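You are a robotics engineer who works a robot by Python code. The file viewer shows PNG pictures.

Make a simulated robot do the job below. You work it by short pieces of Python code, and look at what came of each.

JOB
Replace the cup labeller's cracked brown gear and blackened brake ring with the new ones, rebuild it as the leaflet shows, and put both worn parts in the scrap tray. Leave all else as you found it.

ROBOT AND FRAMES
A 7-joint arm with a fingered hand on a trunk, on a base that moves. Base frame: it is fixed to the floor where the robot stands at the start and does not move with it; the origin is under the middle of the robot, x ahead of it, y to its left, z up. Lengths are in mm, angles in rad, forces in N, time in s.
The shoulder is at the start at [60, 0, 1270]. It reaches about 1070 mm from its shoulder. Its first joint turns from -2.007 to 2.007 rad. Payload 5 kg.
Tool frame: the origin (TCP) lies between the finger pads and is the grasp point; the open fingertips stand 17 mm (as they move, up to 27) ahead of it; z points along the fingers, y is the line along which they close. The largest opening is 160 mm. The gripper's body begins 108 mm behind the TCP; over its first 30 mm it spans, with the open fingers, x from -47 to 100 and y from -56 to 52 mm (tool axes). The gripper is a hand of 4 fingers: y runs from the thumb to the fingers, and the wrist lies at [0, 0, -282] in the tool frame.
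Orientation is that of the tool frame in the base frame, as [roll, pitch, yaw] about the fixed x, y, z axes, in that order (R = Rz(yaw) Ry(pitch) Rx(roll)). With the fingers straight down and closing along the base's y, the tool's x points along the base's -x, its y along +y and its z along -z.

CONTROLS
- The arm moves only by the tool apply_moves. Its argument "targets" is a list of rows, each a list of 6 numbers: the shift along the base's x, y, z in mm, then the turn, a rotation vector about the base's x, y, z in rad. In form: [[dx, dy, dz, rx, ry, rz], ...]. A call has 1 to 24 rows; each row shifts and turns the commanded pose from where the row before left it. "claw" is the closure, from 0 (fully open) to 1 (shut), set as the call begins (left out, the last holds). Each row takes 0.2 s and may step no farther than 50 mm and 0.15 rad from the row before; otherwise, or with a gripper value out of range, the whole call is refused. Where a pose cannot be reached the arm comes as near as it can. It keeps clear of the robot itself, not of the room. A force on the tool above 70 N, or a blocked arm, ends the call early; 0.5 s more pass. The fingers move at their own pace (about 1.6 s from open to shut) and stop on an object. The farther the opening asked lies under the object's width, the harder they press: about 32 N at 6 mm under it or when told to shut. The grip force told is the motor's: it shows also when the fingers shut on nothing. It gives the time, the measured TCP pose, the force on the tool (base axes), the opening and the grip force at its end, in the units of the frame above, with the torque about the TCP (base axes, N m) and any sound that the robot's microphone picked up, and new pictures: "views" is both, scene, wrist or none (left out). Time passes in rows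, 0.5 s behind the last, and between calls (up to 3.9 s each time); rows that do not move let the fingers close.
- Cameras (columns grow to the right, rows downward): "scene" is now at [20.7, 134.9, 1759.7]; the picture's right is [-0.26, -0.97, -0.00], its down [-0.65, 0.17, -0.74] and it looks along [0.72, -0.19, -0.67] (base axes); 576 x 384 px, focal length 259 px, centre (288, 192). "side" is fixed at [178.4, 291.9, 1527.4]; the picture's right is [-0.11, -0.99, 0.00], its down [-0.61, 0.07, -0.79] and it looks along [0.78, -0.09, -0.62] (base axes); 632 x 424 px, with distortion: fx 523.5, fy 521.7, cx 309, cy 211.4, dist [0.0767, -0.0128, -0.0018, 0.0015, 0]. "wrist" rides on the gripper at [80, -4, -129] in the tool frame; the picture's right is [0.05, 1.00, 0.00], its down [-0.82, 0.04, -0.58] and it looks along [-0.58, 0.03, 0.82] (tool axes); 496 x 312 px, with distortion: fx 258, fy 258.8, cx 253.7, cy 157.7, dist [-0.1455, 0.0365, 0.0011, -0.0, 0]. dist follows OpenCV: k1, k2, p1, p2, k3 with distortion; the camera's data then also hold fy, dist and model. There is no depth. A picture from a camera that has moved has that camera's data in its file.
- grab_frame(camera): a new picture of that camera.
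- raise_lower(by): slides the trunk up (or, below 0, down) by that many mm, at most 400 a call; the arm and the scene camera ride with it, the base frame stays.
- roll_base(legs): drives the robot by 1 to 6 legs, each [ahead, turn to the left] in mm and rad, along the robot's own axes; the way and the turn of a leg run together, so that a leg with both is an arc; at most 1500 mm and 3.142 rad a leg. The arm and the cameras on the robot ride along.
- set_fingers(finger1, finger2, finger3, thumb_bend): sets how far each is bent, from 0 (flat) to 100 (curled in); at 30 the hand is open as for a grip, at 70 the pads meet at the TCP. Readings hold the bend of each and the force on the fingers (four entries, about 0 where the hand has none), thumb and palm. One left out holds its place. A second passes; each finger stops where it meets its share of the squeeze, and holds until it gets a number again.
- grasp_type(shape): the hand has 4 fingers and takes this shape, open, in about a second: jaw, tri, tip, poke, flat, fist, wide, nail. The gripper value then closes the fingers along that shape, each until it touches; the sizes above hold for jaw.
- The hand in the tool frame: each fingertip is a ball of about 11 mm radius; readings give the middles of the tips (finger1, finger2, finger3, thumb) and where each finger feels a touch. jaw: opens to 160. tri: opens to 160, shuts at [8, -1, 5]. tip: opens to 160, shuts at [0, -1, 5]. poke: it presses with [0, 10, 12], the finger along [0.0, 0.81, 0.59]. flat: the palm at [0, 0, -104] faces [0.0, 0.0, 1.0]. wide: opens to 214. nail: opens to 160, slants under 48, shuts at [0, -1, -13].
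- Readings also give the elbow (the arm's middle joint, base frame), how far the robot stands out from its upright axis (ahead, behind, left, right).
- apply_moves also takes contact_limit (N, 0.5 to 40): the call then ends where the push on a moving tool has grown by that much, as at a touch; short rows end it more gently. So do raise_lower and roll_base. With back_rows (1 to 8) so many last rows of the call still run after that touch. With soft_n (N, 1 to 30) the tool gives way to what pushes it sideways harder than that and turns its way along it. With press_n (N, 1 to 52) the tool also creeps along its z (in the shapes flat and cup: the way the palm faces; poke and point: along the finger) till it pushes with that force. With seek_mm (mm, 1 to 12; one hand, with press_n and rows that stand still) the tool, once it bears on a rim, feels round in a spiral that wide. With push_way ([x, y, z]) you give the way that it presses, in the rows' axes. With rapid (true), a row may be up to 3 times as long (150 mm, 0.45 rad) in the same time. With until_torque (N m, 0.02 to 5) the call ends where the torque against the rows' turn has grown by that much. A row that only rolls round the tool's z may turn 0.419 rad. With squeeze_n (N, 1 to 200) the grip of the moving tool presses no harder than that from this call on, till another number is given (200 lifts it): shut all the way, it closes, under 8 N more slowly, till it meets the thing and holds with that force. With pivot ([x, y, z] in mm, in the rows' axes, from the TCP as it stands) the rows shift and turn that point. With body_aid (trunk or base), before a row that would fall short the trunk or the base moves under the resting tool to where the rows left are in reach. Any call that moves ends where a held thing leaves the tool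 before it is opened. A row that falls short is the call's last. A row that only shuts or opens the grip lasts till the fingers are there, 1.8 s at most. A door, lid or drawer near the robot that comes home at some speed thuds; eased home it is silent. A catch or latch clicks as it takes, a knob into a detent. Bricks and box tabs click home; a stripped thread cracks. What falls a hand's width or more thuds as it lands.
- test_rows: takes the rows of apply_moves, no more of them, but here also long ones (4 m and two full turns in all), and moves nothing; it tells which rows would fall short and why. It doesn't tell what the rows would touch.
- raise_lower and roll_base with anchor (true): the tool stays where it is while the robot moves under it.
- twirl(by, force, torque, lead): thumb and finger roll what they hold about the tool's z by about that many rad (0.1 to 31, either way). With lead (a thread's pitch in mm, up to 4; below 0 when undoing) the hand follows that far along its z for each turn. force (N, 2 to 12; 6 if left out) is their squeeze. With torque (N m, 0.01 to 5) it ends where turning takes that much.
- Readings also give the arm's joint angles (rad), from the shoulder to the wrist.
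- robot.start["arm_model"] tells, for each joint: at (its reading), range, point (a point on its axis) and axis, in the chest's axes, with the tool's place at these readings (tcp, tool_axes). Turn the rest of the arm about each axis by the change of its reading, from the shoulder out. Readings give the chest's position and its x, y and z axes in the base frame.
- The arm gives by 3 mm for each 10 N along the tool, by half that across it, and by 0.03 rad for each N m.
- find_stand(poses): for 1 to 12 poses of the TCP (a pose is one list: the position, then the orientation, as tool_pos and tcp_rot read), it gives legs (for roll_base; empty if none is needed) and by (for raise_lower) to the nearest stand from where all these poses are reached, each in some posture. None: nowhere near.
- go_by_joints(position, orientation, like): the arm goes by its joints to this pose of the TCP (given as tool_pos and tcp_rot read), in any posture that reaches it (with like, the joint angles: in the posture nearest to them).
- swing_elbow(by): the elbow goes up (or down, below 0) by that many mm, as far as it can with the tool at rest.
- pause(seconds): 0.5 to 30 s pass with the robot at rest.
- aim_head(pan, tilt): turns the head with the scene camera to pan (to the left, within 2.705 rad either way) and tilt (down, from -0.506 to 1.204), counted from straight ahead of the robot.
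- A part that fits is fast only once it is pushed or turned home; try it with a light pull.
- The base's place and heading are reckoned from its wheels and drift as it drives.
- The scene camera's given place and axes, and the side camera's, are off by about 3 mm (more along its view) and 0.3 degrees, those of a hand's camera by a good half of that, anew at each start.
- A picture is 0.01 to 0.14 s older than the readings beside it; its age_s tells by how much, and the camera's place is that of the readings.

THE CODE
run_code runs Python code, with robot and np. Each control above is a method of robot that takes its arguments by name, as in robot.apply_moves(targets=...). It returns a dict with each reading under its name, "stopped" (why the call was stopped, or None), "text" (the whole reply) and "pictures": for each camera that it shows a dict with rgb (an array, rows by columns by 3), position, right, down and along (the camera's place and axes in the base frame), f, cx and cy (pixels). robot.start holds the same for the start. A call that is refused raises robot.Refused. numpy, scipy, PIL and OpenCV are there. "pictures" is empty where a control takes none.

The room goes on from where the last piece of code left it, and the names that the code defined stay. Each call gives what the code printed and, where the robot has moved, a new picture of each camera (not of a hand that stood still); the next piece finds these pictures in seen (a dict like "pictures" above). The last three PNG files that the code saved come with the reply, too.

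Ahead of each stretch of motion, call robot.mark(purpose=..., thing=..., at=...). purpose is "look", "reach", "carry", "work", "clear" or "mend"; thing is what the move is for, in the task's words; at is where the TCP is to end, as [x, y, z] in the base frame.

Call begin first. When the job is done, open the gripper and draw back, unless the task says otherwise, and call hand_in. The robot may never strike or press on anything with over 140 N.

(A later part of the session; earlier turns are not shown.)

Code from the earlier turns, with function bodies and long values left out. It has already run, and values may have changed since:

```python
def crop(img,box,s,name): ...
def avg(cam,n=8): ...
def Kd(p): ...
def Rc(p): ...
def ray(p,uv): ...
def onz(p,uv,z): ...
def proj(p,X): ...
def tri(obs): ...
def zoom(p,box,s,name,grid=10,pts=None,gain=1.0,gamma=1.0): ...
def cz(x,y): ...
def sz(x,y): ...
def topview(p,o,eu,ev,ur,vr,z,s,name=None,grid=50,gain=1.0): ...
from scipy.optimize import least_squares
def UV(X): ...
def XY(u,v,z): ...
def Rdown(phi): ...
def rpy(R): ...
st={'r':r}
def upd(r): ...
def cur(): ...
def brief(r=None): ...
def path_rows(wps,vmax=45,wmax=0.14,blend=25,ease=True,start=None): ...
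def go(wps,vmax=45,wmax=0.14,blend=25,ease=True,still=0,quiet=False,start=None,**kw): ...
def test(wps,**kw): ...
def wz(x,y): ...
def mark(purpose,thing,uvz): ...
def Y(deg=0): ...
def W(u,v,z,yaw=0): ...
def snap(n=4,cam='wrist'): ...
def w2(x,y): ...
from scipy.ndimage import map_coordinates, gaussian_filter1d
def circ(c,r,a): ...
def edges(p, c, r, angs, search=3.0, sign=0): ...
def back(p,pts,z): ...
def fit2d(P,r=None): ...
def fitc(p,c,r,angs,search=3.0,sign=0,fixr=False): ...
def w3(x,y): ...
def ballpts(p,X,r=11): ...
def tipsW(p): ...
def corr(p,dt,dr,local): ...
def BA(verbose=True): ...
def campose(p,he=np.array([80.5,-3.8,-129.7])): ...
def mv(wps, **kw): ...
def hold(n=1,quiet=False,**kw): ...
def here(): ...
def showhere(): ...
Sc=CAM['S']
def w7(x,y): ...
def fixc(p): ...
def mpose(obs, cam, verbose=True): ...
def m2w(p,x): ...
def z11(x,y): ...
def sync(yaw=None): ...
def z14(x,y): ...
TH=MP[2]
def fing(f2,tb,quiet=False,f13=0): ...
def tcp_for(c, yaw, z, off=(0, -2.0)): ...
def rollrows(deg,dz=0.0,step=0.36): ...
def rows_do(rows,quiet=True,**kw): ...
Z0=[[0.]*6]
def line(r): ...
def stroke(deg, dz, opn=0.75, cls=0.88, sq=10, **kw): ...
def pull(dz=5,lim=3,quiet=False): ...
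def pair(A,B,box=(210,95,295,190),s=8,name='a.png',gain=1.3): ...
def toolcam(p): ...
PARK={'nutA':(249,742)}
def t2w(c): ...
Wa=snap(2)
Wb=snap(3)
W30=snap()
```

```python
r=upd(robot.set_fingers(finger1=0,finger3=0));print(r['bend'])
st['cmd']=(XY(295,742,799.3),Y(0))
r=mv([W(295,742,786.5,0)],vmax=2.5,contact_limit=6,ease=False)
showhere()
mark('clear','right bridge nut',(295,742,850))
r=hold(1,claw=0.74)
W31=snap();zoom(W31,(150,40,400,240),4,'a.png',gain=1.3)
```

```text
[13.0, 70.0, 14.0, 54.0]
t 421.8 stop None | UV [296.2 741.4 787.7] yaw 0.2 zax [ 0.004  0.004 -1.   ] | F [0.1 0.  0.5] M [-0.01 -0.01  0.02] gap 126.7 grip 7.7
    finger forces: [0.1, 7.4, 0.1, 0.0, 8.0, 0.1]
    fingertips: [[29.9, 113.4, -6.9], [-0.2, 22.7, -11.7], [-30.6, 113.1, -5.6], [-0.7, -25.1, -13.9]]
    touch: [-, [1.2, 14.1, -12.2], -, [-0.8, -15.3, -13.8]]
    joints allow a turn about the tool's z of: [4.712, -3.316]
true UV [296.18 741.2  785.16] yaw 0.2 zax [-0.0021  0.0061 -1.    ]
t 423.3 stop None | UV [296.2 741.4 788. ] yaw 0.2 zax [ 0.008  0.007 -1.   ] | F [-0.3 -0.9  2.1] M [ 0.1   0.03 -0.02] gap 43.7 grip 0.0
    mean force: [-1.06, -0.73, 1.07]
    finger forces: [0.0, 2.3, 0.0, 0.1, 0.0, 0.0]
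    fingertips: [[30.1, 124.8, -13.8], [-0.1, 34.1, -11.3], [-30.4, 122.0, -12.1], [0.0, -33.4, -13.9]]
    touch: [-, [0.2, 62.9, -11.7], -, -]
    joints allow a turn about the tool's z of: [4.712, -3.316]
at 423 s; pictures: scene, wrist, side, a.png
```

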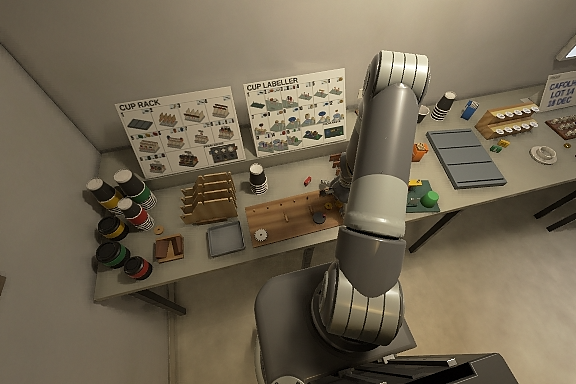

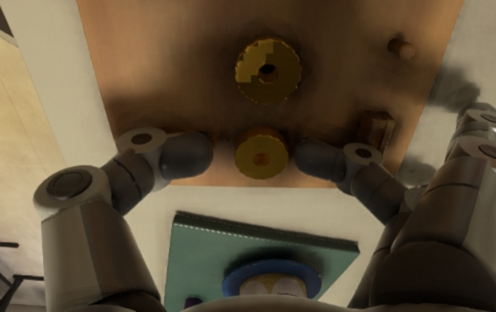

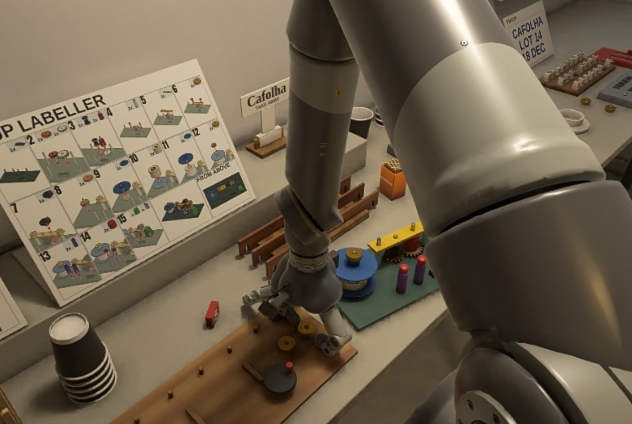

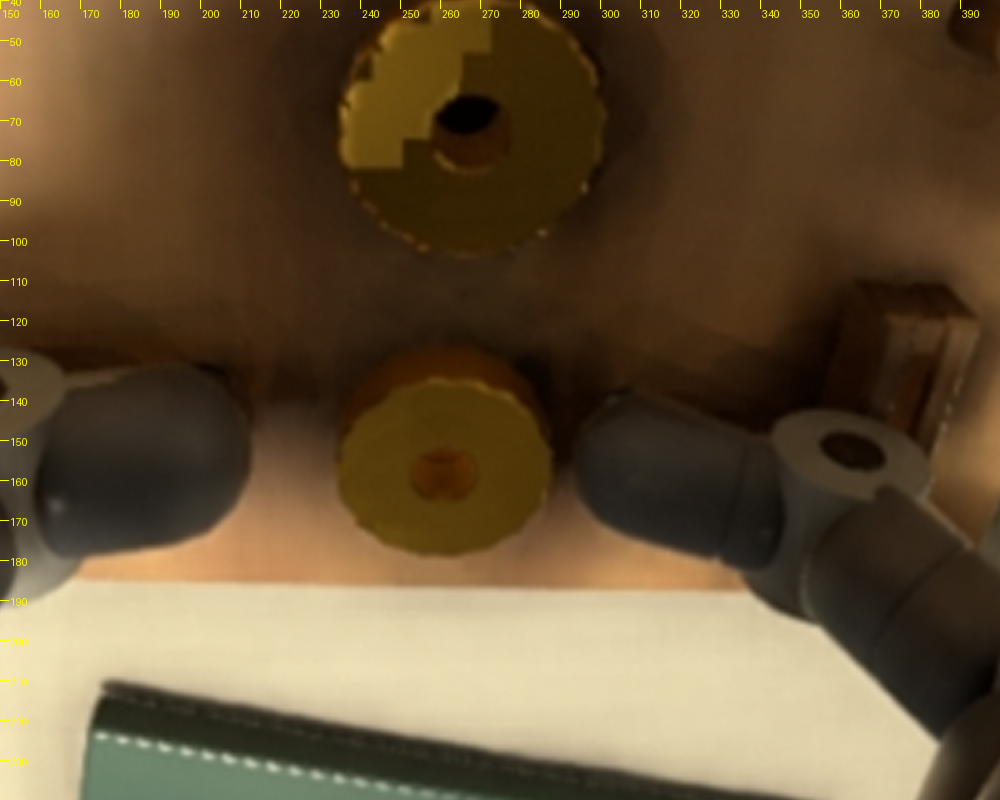

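```python
PARK['nutB']=(296,747)
mark('reach','bridge',(571.3,751,843))
r=mv([W(295,745,850,0),W(360,745,915,-4),W(540,755,915,TH),W(571.3,751,875,TH)],blend=35)
showhere()
W32=snap();zoom(W32,(150,0,350,230),5,'a.png',gain=1.2)
S6=snap(4,'side');zoom(S6,(180,280,380,424),6,'b.png',gain=1.2)
```

```text
t 425.8 stop None | UV [570.1 750.4 875.6] yaw -12.8 zax [-0.     0.002 -1.   ] | F [-0.3 -0.  -0.3] M [ 0.04 -0.03  0.03] gap 41.3 grip 0.1
    finger forces: [0.0, 0.0, 0.1, 0.1, 0.0, 0.0]
    fingertips: [[29.7, 125.2, -15.4], [-0.3, 32.9, -12.5], [-30.1, 123.6, -13.2], [0.0, -33.4, -13.9]]
    joints allow a turn about the tool's z of: [4.712, -2.618]
true UV [569.94 749.92 874.22] yaw -12.93 zax [-2.2e-03  3.0e-04 -1.0e+00]
at 426 s; pictures: scene, wrist, side, a.png, b.png
```

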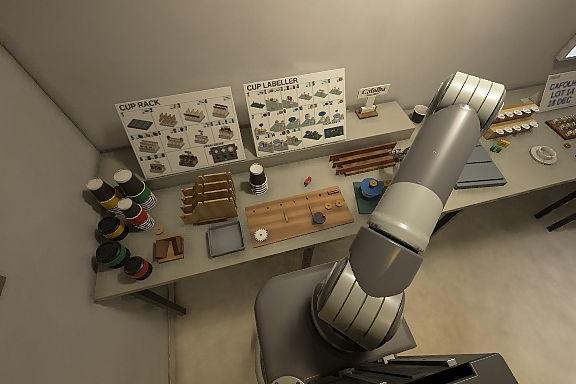

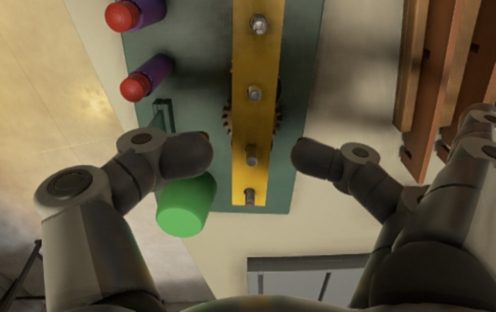

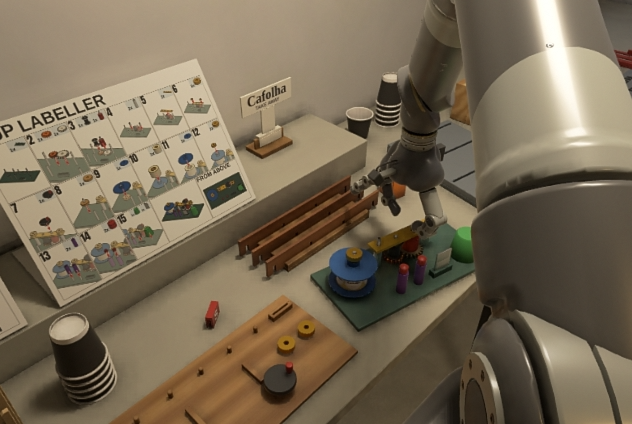

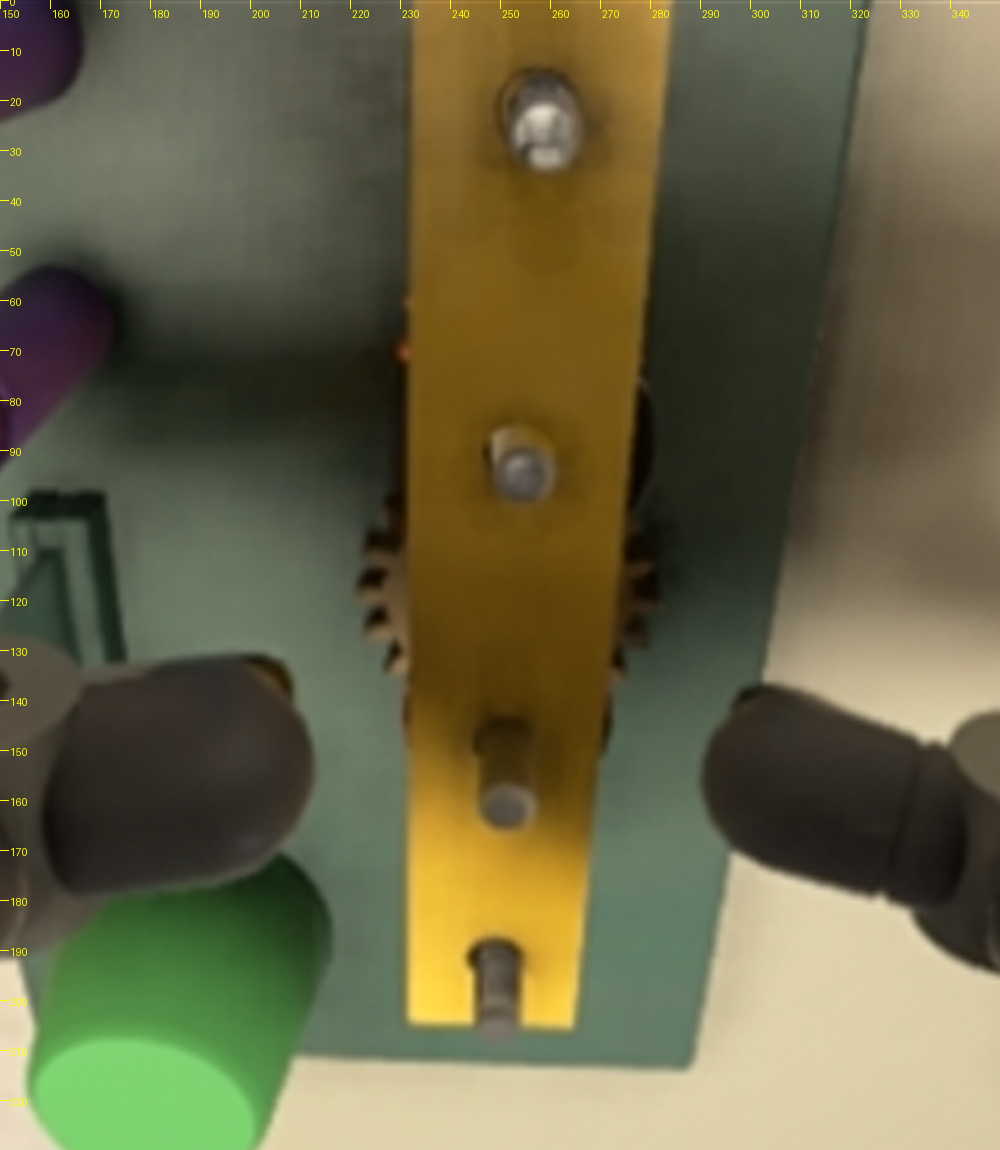

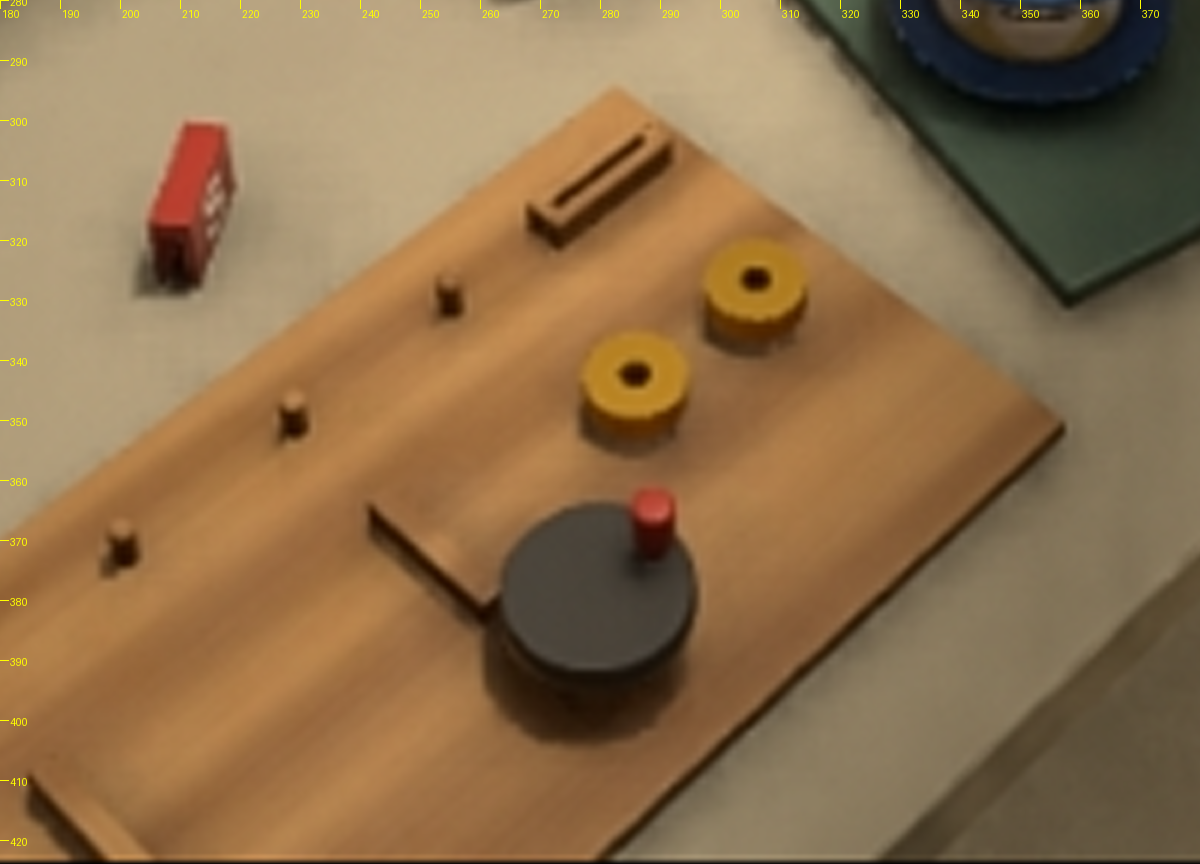

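```python
def lineedge(p,a,b,n=20,search=3.0):
    a=np.array(a,float);b=np.array(b,float);t=(b-a)/np.linalg.norm(b-a);nn=np.array([t[1],-t[0]]);img=np.sqrt(p['rgb'].astype(float));out=[]
    for f in np.linspace(0,1,n):
        c=a+f*(b-a);s=np.arange(-search,search+0.01,0.1);prof=0
        for k in (-1,0,1):
            xy=c+np.outer(s,nn)+k*t
            prof=prof+np.stack([map_coordinates(img[...,ch],[xy[:,1],xy[:,0]],order=1,mode='nearest') for ch in range(3)],1)
        m=np.linalg.norm(gaussian_filter1d(prof,5,axis=0,order=1,mode='nearest'),axis=1);i=np.argmax(m)
        if 2<i<len(s)-3: out.append(c+s[i]*nn)
    return np.array(out)
def fitline(Pp):
    s=least_squares(lambda x:Pp[:,1]-x[0]-x[1]*Pp[:,0],[Pp[:,1].mean(),0],loss='soft_l1',f_scale=0.2);return s.x[0],np.degrees(np.arctan(s.x[1])),np.median(abs(s.fun))
q=toolcam(W32);z=-27.5
L1=fitline(back(q,lineedge(q,(232.5,3),(231.5,200)),z));L2=fitline(back(q,lineedge(q,(284.3,3),(265,200)),z))
print(np.round(L1,2),np.round(L2,2))
print('end',back(q,[(231.5,204.5),(264.8,205.5)],z).round(1))
for k,uv,zz in (('studA',(259,26.5),862.4),('pin',(254.5,94.5),849.5),('shaft',(251.2,161),861),('studB',(249.3,203.5),862.4)):
    print(k,UV(onz(q,uv,zz-875)).round(1))
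```

```text
[-15.46   0.1    0.1 ] [12.96  0.22  0.06]
end [[ 80.5 -15.3 -27.5]
 [ 80.2  13.3 -27.5]]
studA [-61.9  -0.8 -12.6]
pin [-19.6  -0.8 -25.5]
shaft [ 23.9  -0.8 -14. ]
studB [ 63.4  -0.5 -12.6]
at 426 s; pictures: none, as the robot has not moved
```

```python
r=mv([W(571,751,842,TH)],vmax=12)
showhere()
r=rows_do(Z0*2,claw=0.9,squeeze_n=10);brief()
W33=snap();zoom(W33,(180,60,320,220),7,'a.png',gain=1.5)
```

```text
t 427.0 stop None | UV [571.7 750.3 842.8] yaw -12.9 zax [ 0.001  0.001 -1.   ] | F [ 0.5  0.6 -0.1] M [ 0.    0.02 -0.01] gap 41.3 grip 0.0
    finger forces: [0.0, 0.0, 0.0, 0.0, 0.1, 0.1]
    fingertips: [[29.7, 125.2, -15.4], [-0.3, 32.9, -12.5], [-30.1, 123.6, -13.2], [0.0, -33.4, -13.9]]
    joints allow a turn about the tool's z of: [4.712, -2.618]
true UV [571.23 750.47 841.67] yaw -13.0 zax [-0.0011  0.0027 -1.    ]
t 428.3 stop None | UV [570.9 751.1 843.3] yaw -12.9 zax [ 0.003  0.    -1.   ] | F [1.3 1.3 2.4] M [-0.03  0.02  0.01] gap 22.9 grip 5.5
    mean force: [0.47, 0.33, 0.61]
    finger forces: [0.0, 3.2, 0.0, 0.1, 1.9, 0.1]
    fingertips: [[29.7, 112.2, -4.4], [-0.3, 21.4, -12.6], [-29.8, 111.2, -4.3], [-0.1, -23.7, -15.0]]
    touch: [-, [-1.4, 13.8, -4.8], -, [1.4, -13.9, -4.5]]
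    joints allow a turn about the tool's z of: [4.712, -2.618]
at 428 s; pictures: scene, wrist, side, a.png
```

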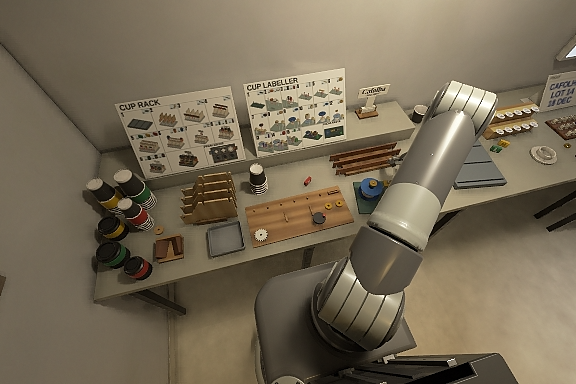

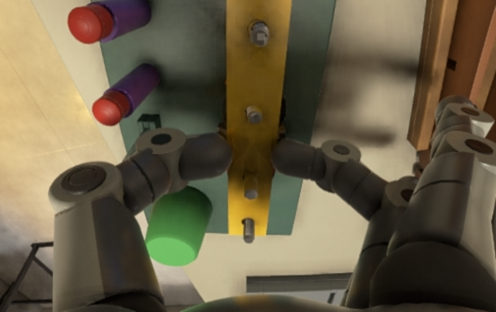

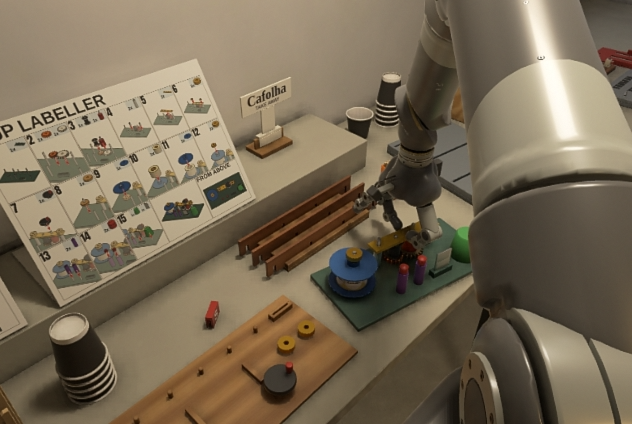

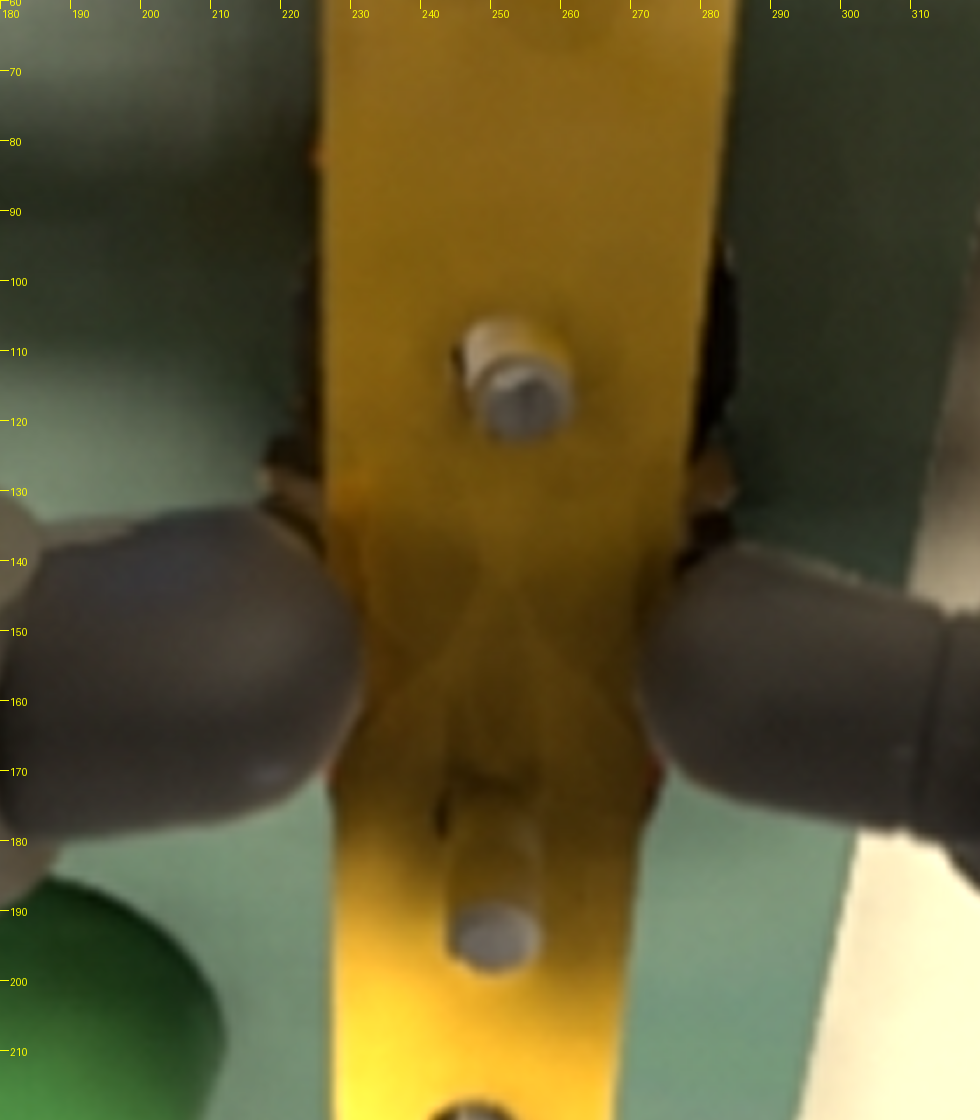

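```python
mark('work','bridge',(571,751,868))
r=pull(26,5)
showhere()
W34=snap();zoom(W34,(150,0,350,280),4,'a.png',gain=1.3)
S6=snap(4,'side');zoom(S6,(350,190,460,280),10,'b.png',gain=1.3)
```

```text
t 431.9 stop None | UV [572.  750.9 867. ] yaw -12.9 zax [ 0.002  0.002 -1.   ] | F [-0.5 -0.3 -1.4] M [ 0.01  0.   -0.02] gap 20.2 grip 10.4
    finger forces: [0.1, 7.6, 0.1, 0.0, 7.6, 0.0]
    fingertips: [[30.0, 94.1, 5.8], [0.4, 20.4, -12.1], [-29.3, 95.0, 3.8], [0.3, -22.5, -13.9]]
    touch: [-, [-0.7, 13.8, -1.8], -, [0.5, -14.5, -1.4]]
    joints allow a turn about the tool's z of: [4.712, -2.618]
true UV [572.62 750.47 867.05] yaw -12.94 zax [ 0.0011  0.0027 -1.    ]
at 432 s; pictures: scene, wrist, side, a.png, b.png
```

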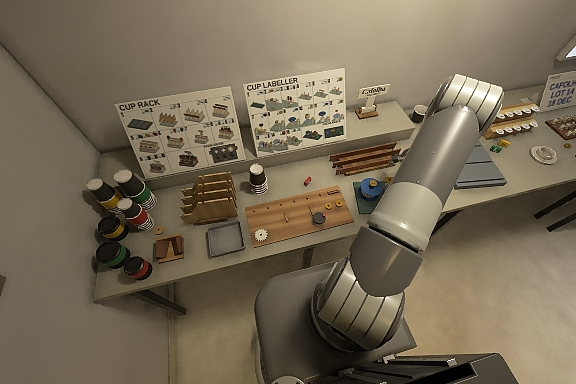

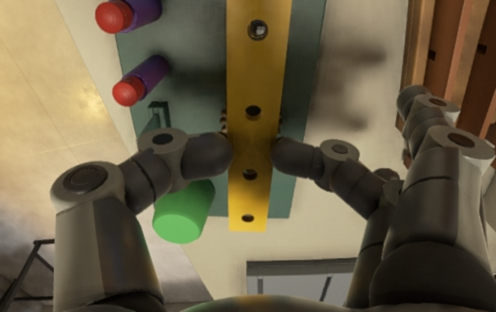

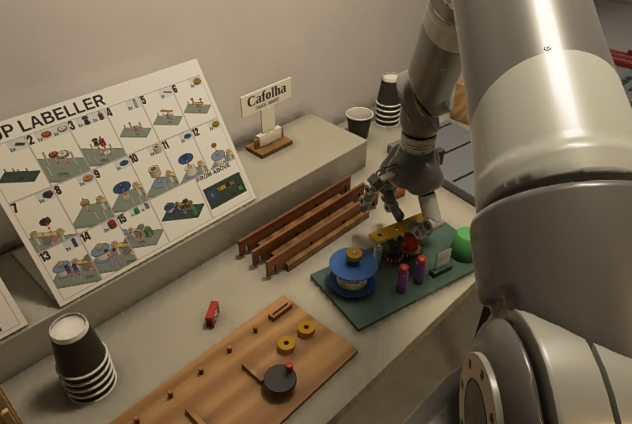

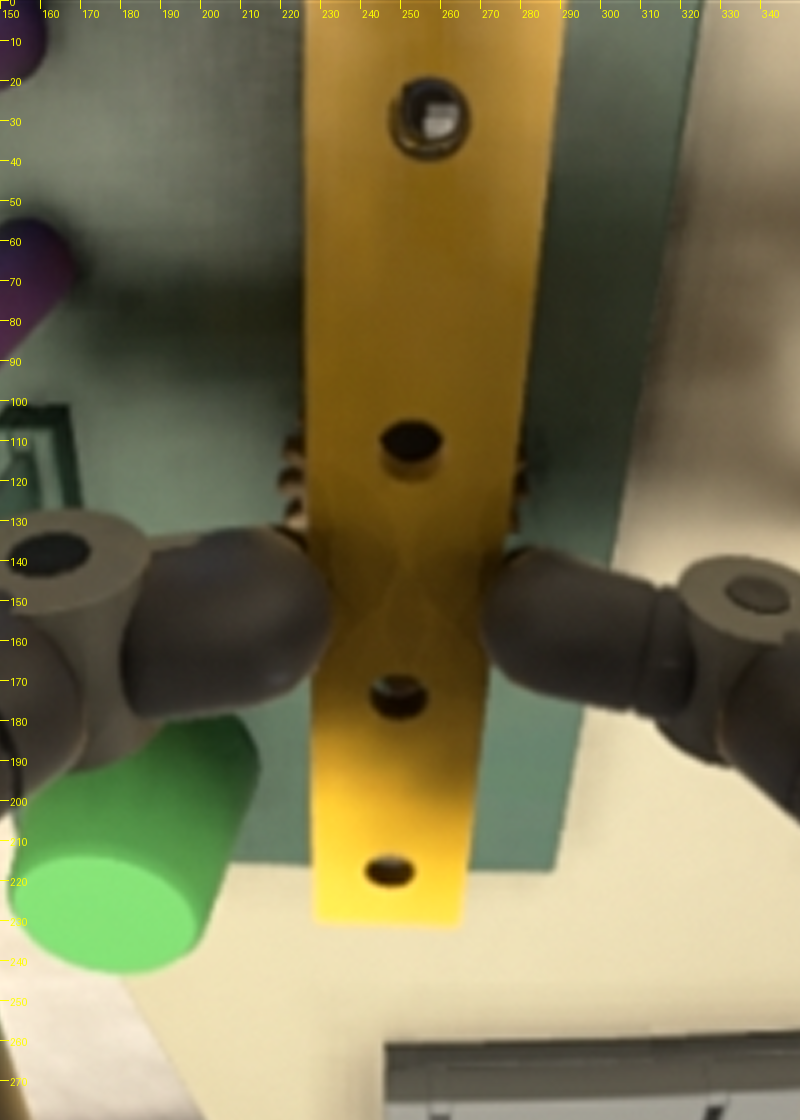

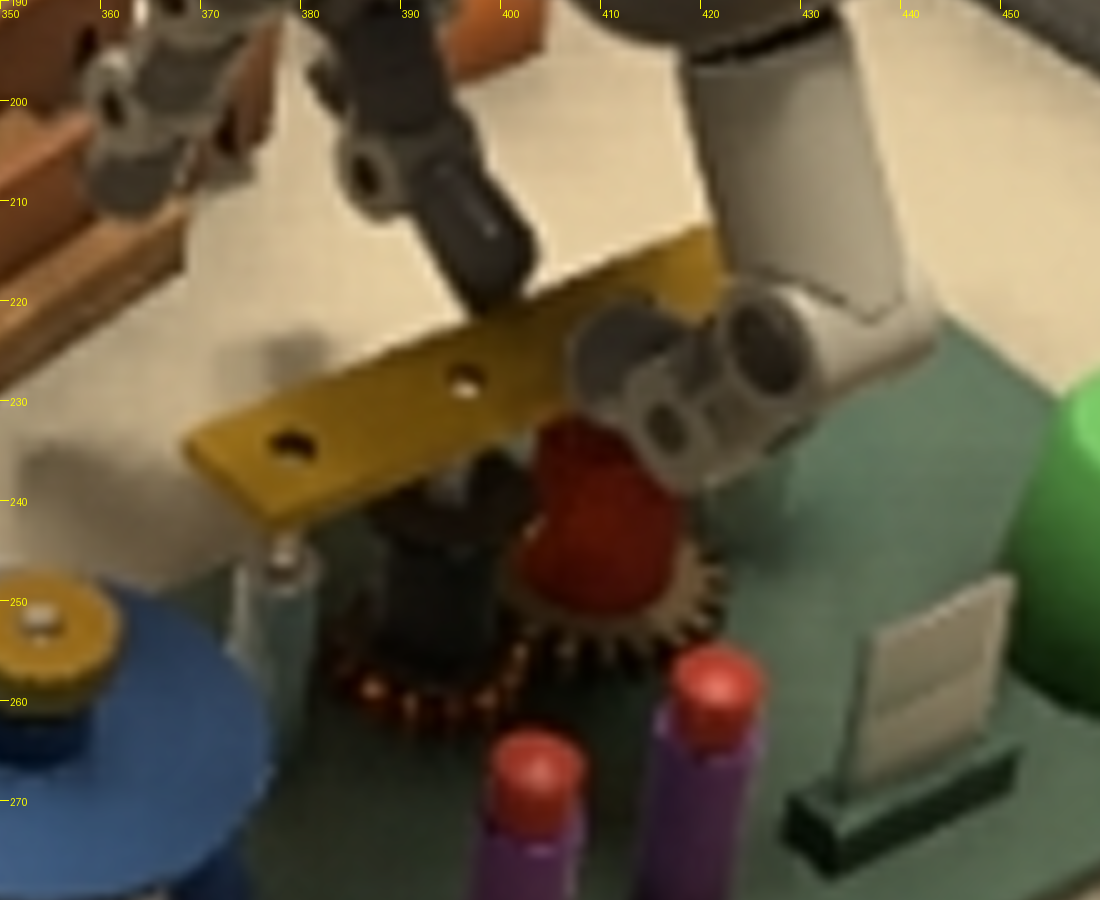

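```python
print(back(Sc,[(242.5,364.3),(261.5,380),(186,409)],795).round(1))
W34['note']='bridge in hand, just lifted off'
r=upd(robot.set_fingers(finger1=0,finger3=0))
mark('carry','bridge',(117,745,795))
r=mv([W(571,751,905,TH),W(520,752,915,TH),W(160,745,905,0),W(117,745,860,0.5),W(117,745,812,0.5)],blend=35,vmax=40)
W35=snap();zoom(W35,(150,0,420,280),4,'a.png',gain=1.3)
```

```text
[[171.9 765.9 795. ]
 [174.9 721.8 795. ]
 [ 62.2 764.5 795. ]]
t 436.4 stop None | UV [115.9 744.  811.1] yaw 0.6 zax [-0.004  0.001 -1.   ] | F [ 0.5 -0.5 -0.9] M [ 0.01 -0.02 -0.02] gap 124.3 grip 7.3
    finger forces: [0.0, 7.4, 0.2, 0.0, 7.6, 0.0]
    fingertips: [[30.1, 113.4, -5.3], [0.4, 20.4, -12.1], [-30.0, 111.9, -5.6], [0.3, -22.5, -13.9]]
    touch: [-, [0.2, 14.9, -1.8], -, [0.2, -14.5, -2.1]]
    joints allow a turn about the tool's z of: [4.538, -3.84]
at 436 s; pictures: scene, wrist, side, a.png
```

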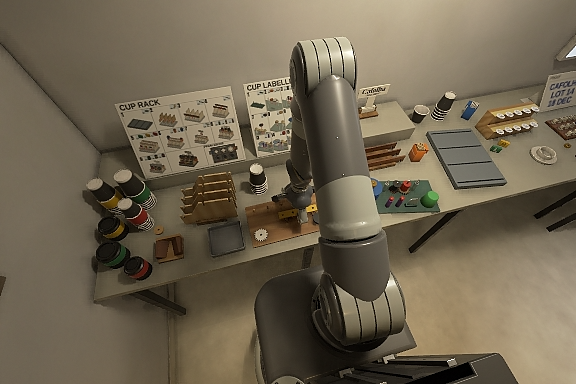

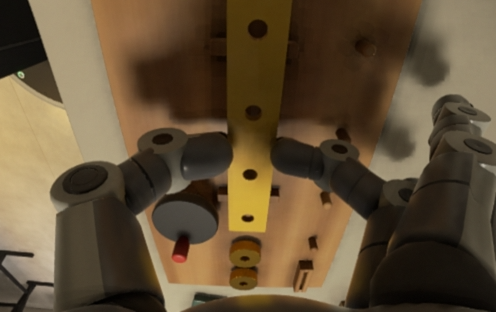

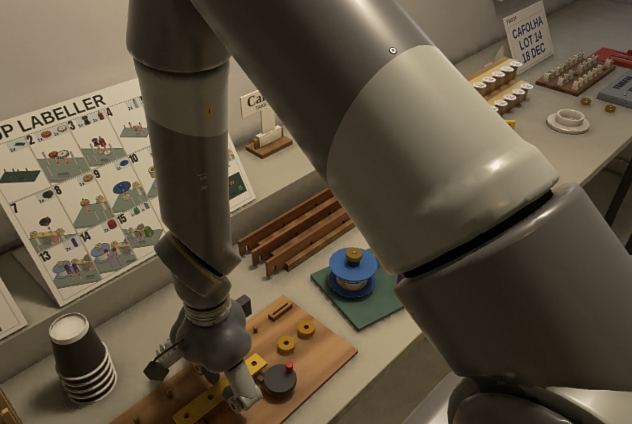

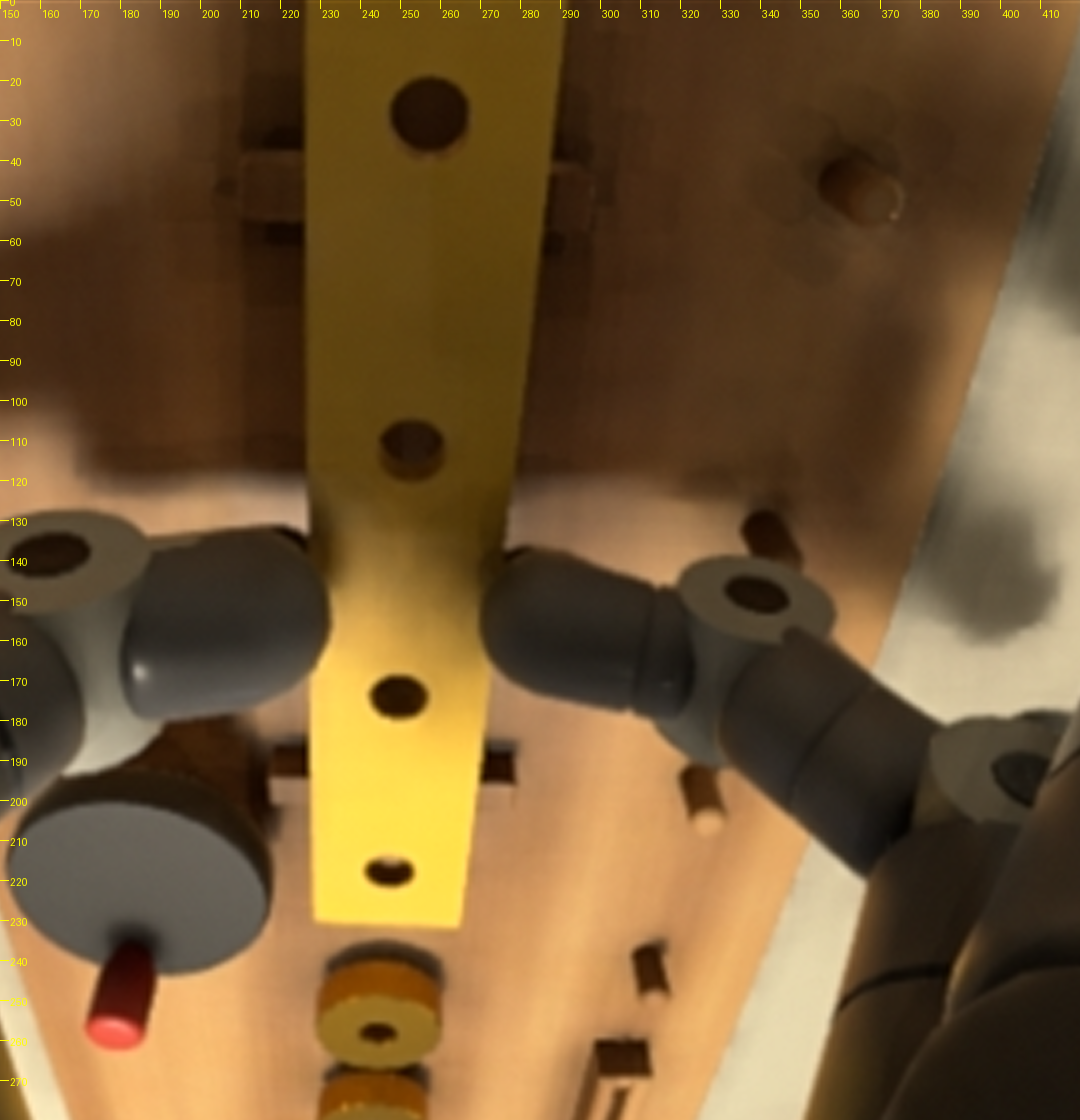

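```python
r=mv([W(117,744,789,0.5)],vmax=2.5,contact_limit=2.5,ease=False)
pz=showhere()
mark('clear','bridge',(117,744,850))
r=hold(1,claw=0.74)
W36=snap();zoom(W36,(150,0,420,280),4,'a.png',gain=1.3)
```

```text
t 438.2 stop stopped in row 7: the force on the tool changed by as much as was asked; the commanded pose now lies on the row's line, as far along as the tool got | UV [116.5 744.6 799.9] yaw 0.6 zax [-0.004  0.001 -1.   ] | F [-0.1  0.3  1. ] M [-0.02 -0.01  0.01] gap 124.1 grip 8.1
    finger forces: [0.0, 8.9, 0.0, 0.0, 8.9, 0.1]
    fingertips: [[30.1, 113.4, -5.3], [0.4, 20.4, -12.1], [-30.0, 111.9, -5.6], [0.3, -22.5, -13.9]]
    touch: [-, [1.5, 13.2, -2.7], -, [1.6, -14.6, -1.9]]
    joints allow a turn about the tool's z of: [4.538, -3.84]
    stopped in row 7: the force on the tool changed by as much as was asked; the commanded pose now lies on the row's line, as far along as the tool got
true UV [115.31 743.46 797.82] yaw 0.51 zax [-3.4e-03 -9.0e-04 -1.0e+00]
t 439.9 stop None | UV [116.6 744.7 799.7] yaw 0.6 zax [-0.002  0.002 -1.   ] | F [ 0.4  0.8 -0.4] M [-0.   -0.02  0.  ] gap 41.0 grip 0.0
    mean force: [0.11, -0.04, 0.0]
    finger forces: [0.0, 0.0, 0.0, 0.0, 0.0, 0.1]
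    fingertips: [[29.3, 124.1, -15.0], [0.1, 30.9, -11.9], [-30.3, 118.9, -10.0], [-0.9, -33.5, -13.8]]
    joints allow a turn about the tool's z of: [4.538, -3.84]
at 440 s; pictures: scene, wrist, side, a.png
```

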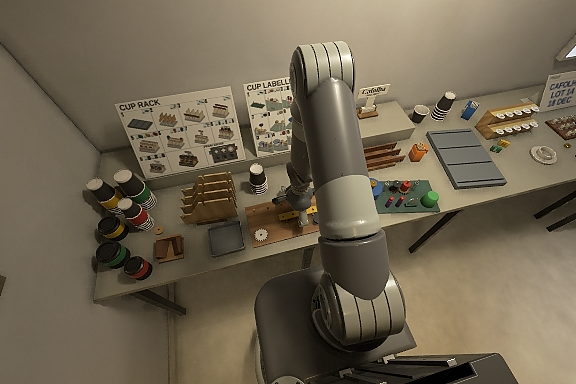

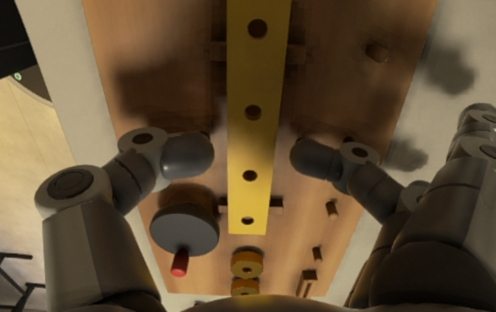

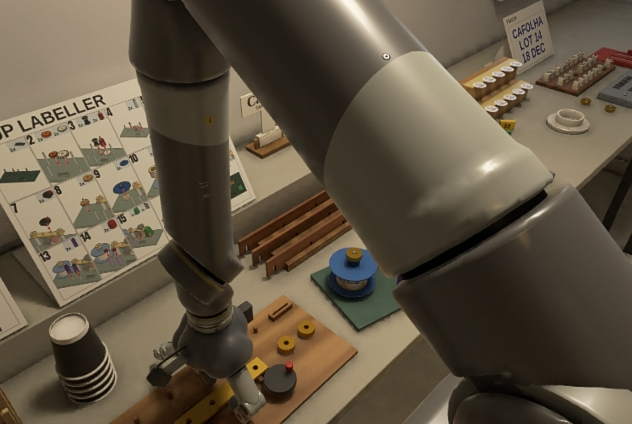

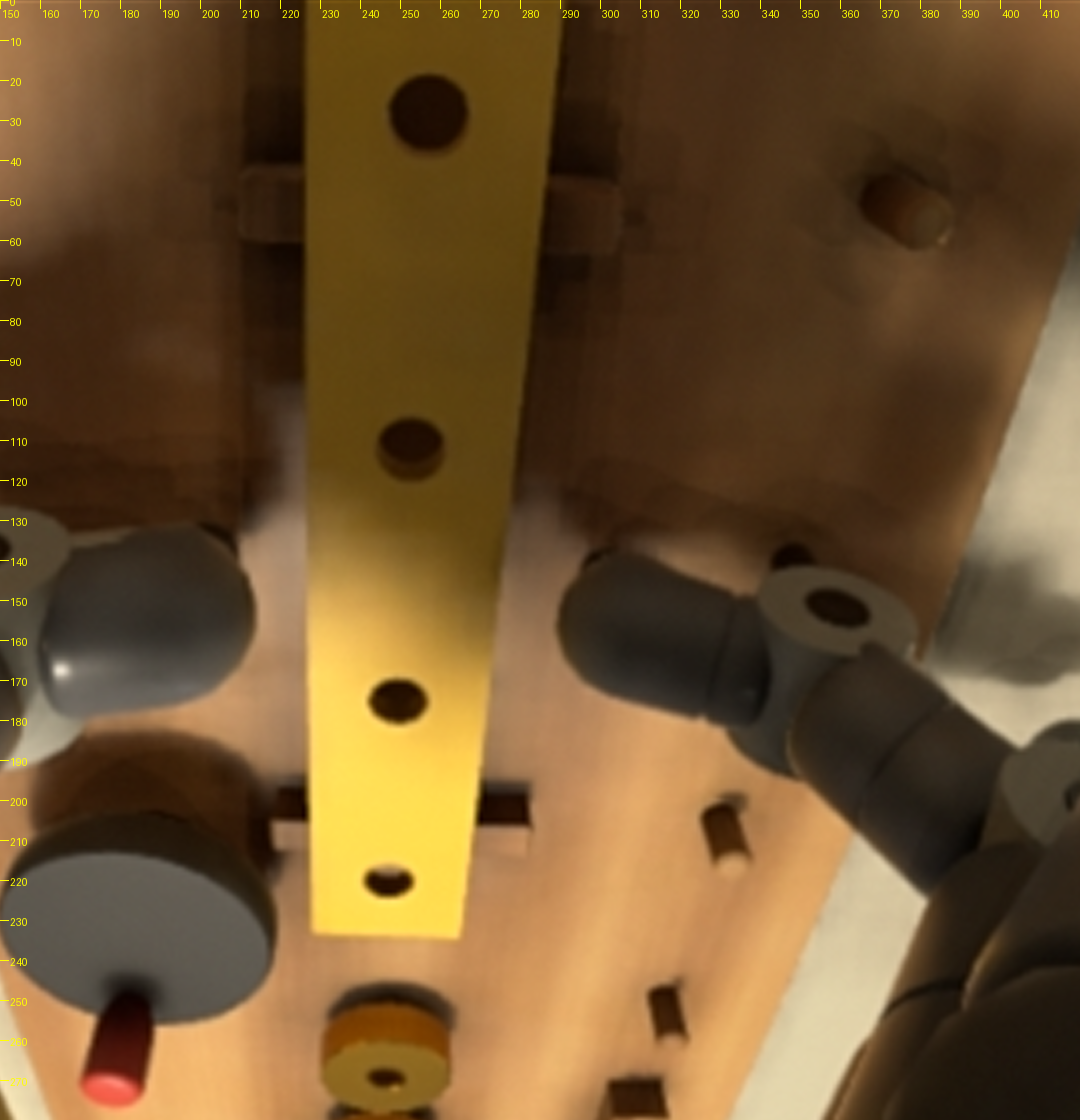

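```python
PARK['bridge']=(116.3,744.2,798.8,0.55)
st['cmd']=(XY(116.6,744,799),Y(0.5))
mark('reach','red roller',(593.3,746.3,820))
r=mv([W(116.6,744,860,0.5),W(220,745,915,-3),W(480,770,915,TH),W(545,757,895,TH)],blend=35)
W37=snap();zoom(W37,(180,40,330,240),6,'a.png',gain=1.3)
r=mv([W(593.3,746.3,875,TH)],claw=0.72)
showhere()
W38=snap();zoom(W38,(180,0,330,200),6,'b.png',gain=1.5)
S6=snap(4,'side');zoom(S6,(360,200,450,280),12,'c.png',gain=1.4)
```

```text
t 442.9 stop None | UV [546.5 756.7 896.1] yaw -12.6 zax [ 0.001  0.005 -1.   ] | F [-0.   0.4  0. ] M [-0.02  0.02  0.  ] gap 41.3 grip 0.1
    finger forces: [0.0, 0.1, 0.0, 0.0, 0.0, 0.0]
    fingertips: [[29.3, 124.1, -15.0], [0.1, 30.9, -11.9], [-29.8, 125.3, -15.0], [-0.9, -33.5, -13.8]]
    joints allow a turn about the tool's z of: [4.712, -2.618]
t 443.8 stop None | UV [594.5 745.4 875. ] yaw -12.6 zax [ 0.004  0.001 -1.   ] | F [0.  0.5 0.2] M [ 0.   -0.03 -0.01] gap 43.2 grip 0.1
    finger forces: [0.0, 0.0, 0.0, 0.0, 0.0, 0.1]
    fingertips: [[29.3, 124.1, -15.0], [-0.3, 33.2, -12.0], [-29.8, 125.3, -15.0], [0.8, -34.6, -14.0]]
    joints allow a turn about the tool's z of: [4.712, -2.443]
true UV [593.4  743.77 874.59] yaw -12.69 zax [-6.0e-04  4.3e-03 -1.0e+00]
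at 444 s; pictures: scene, wrist, side, a.png, b.png, c.png
```

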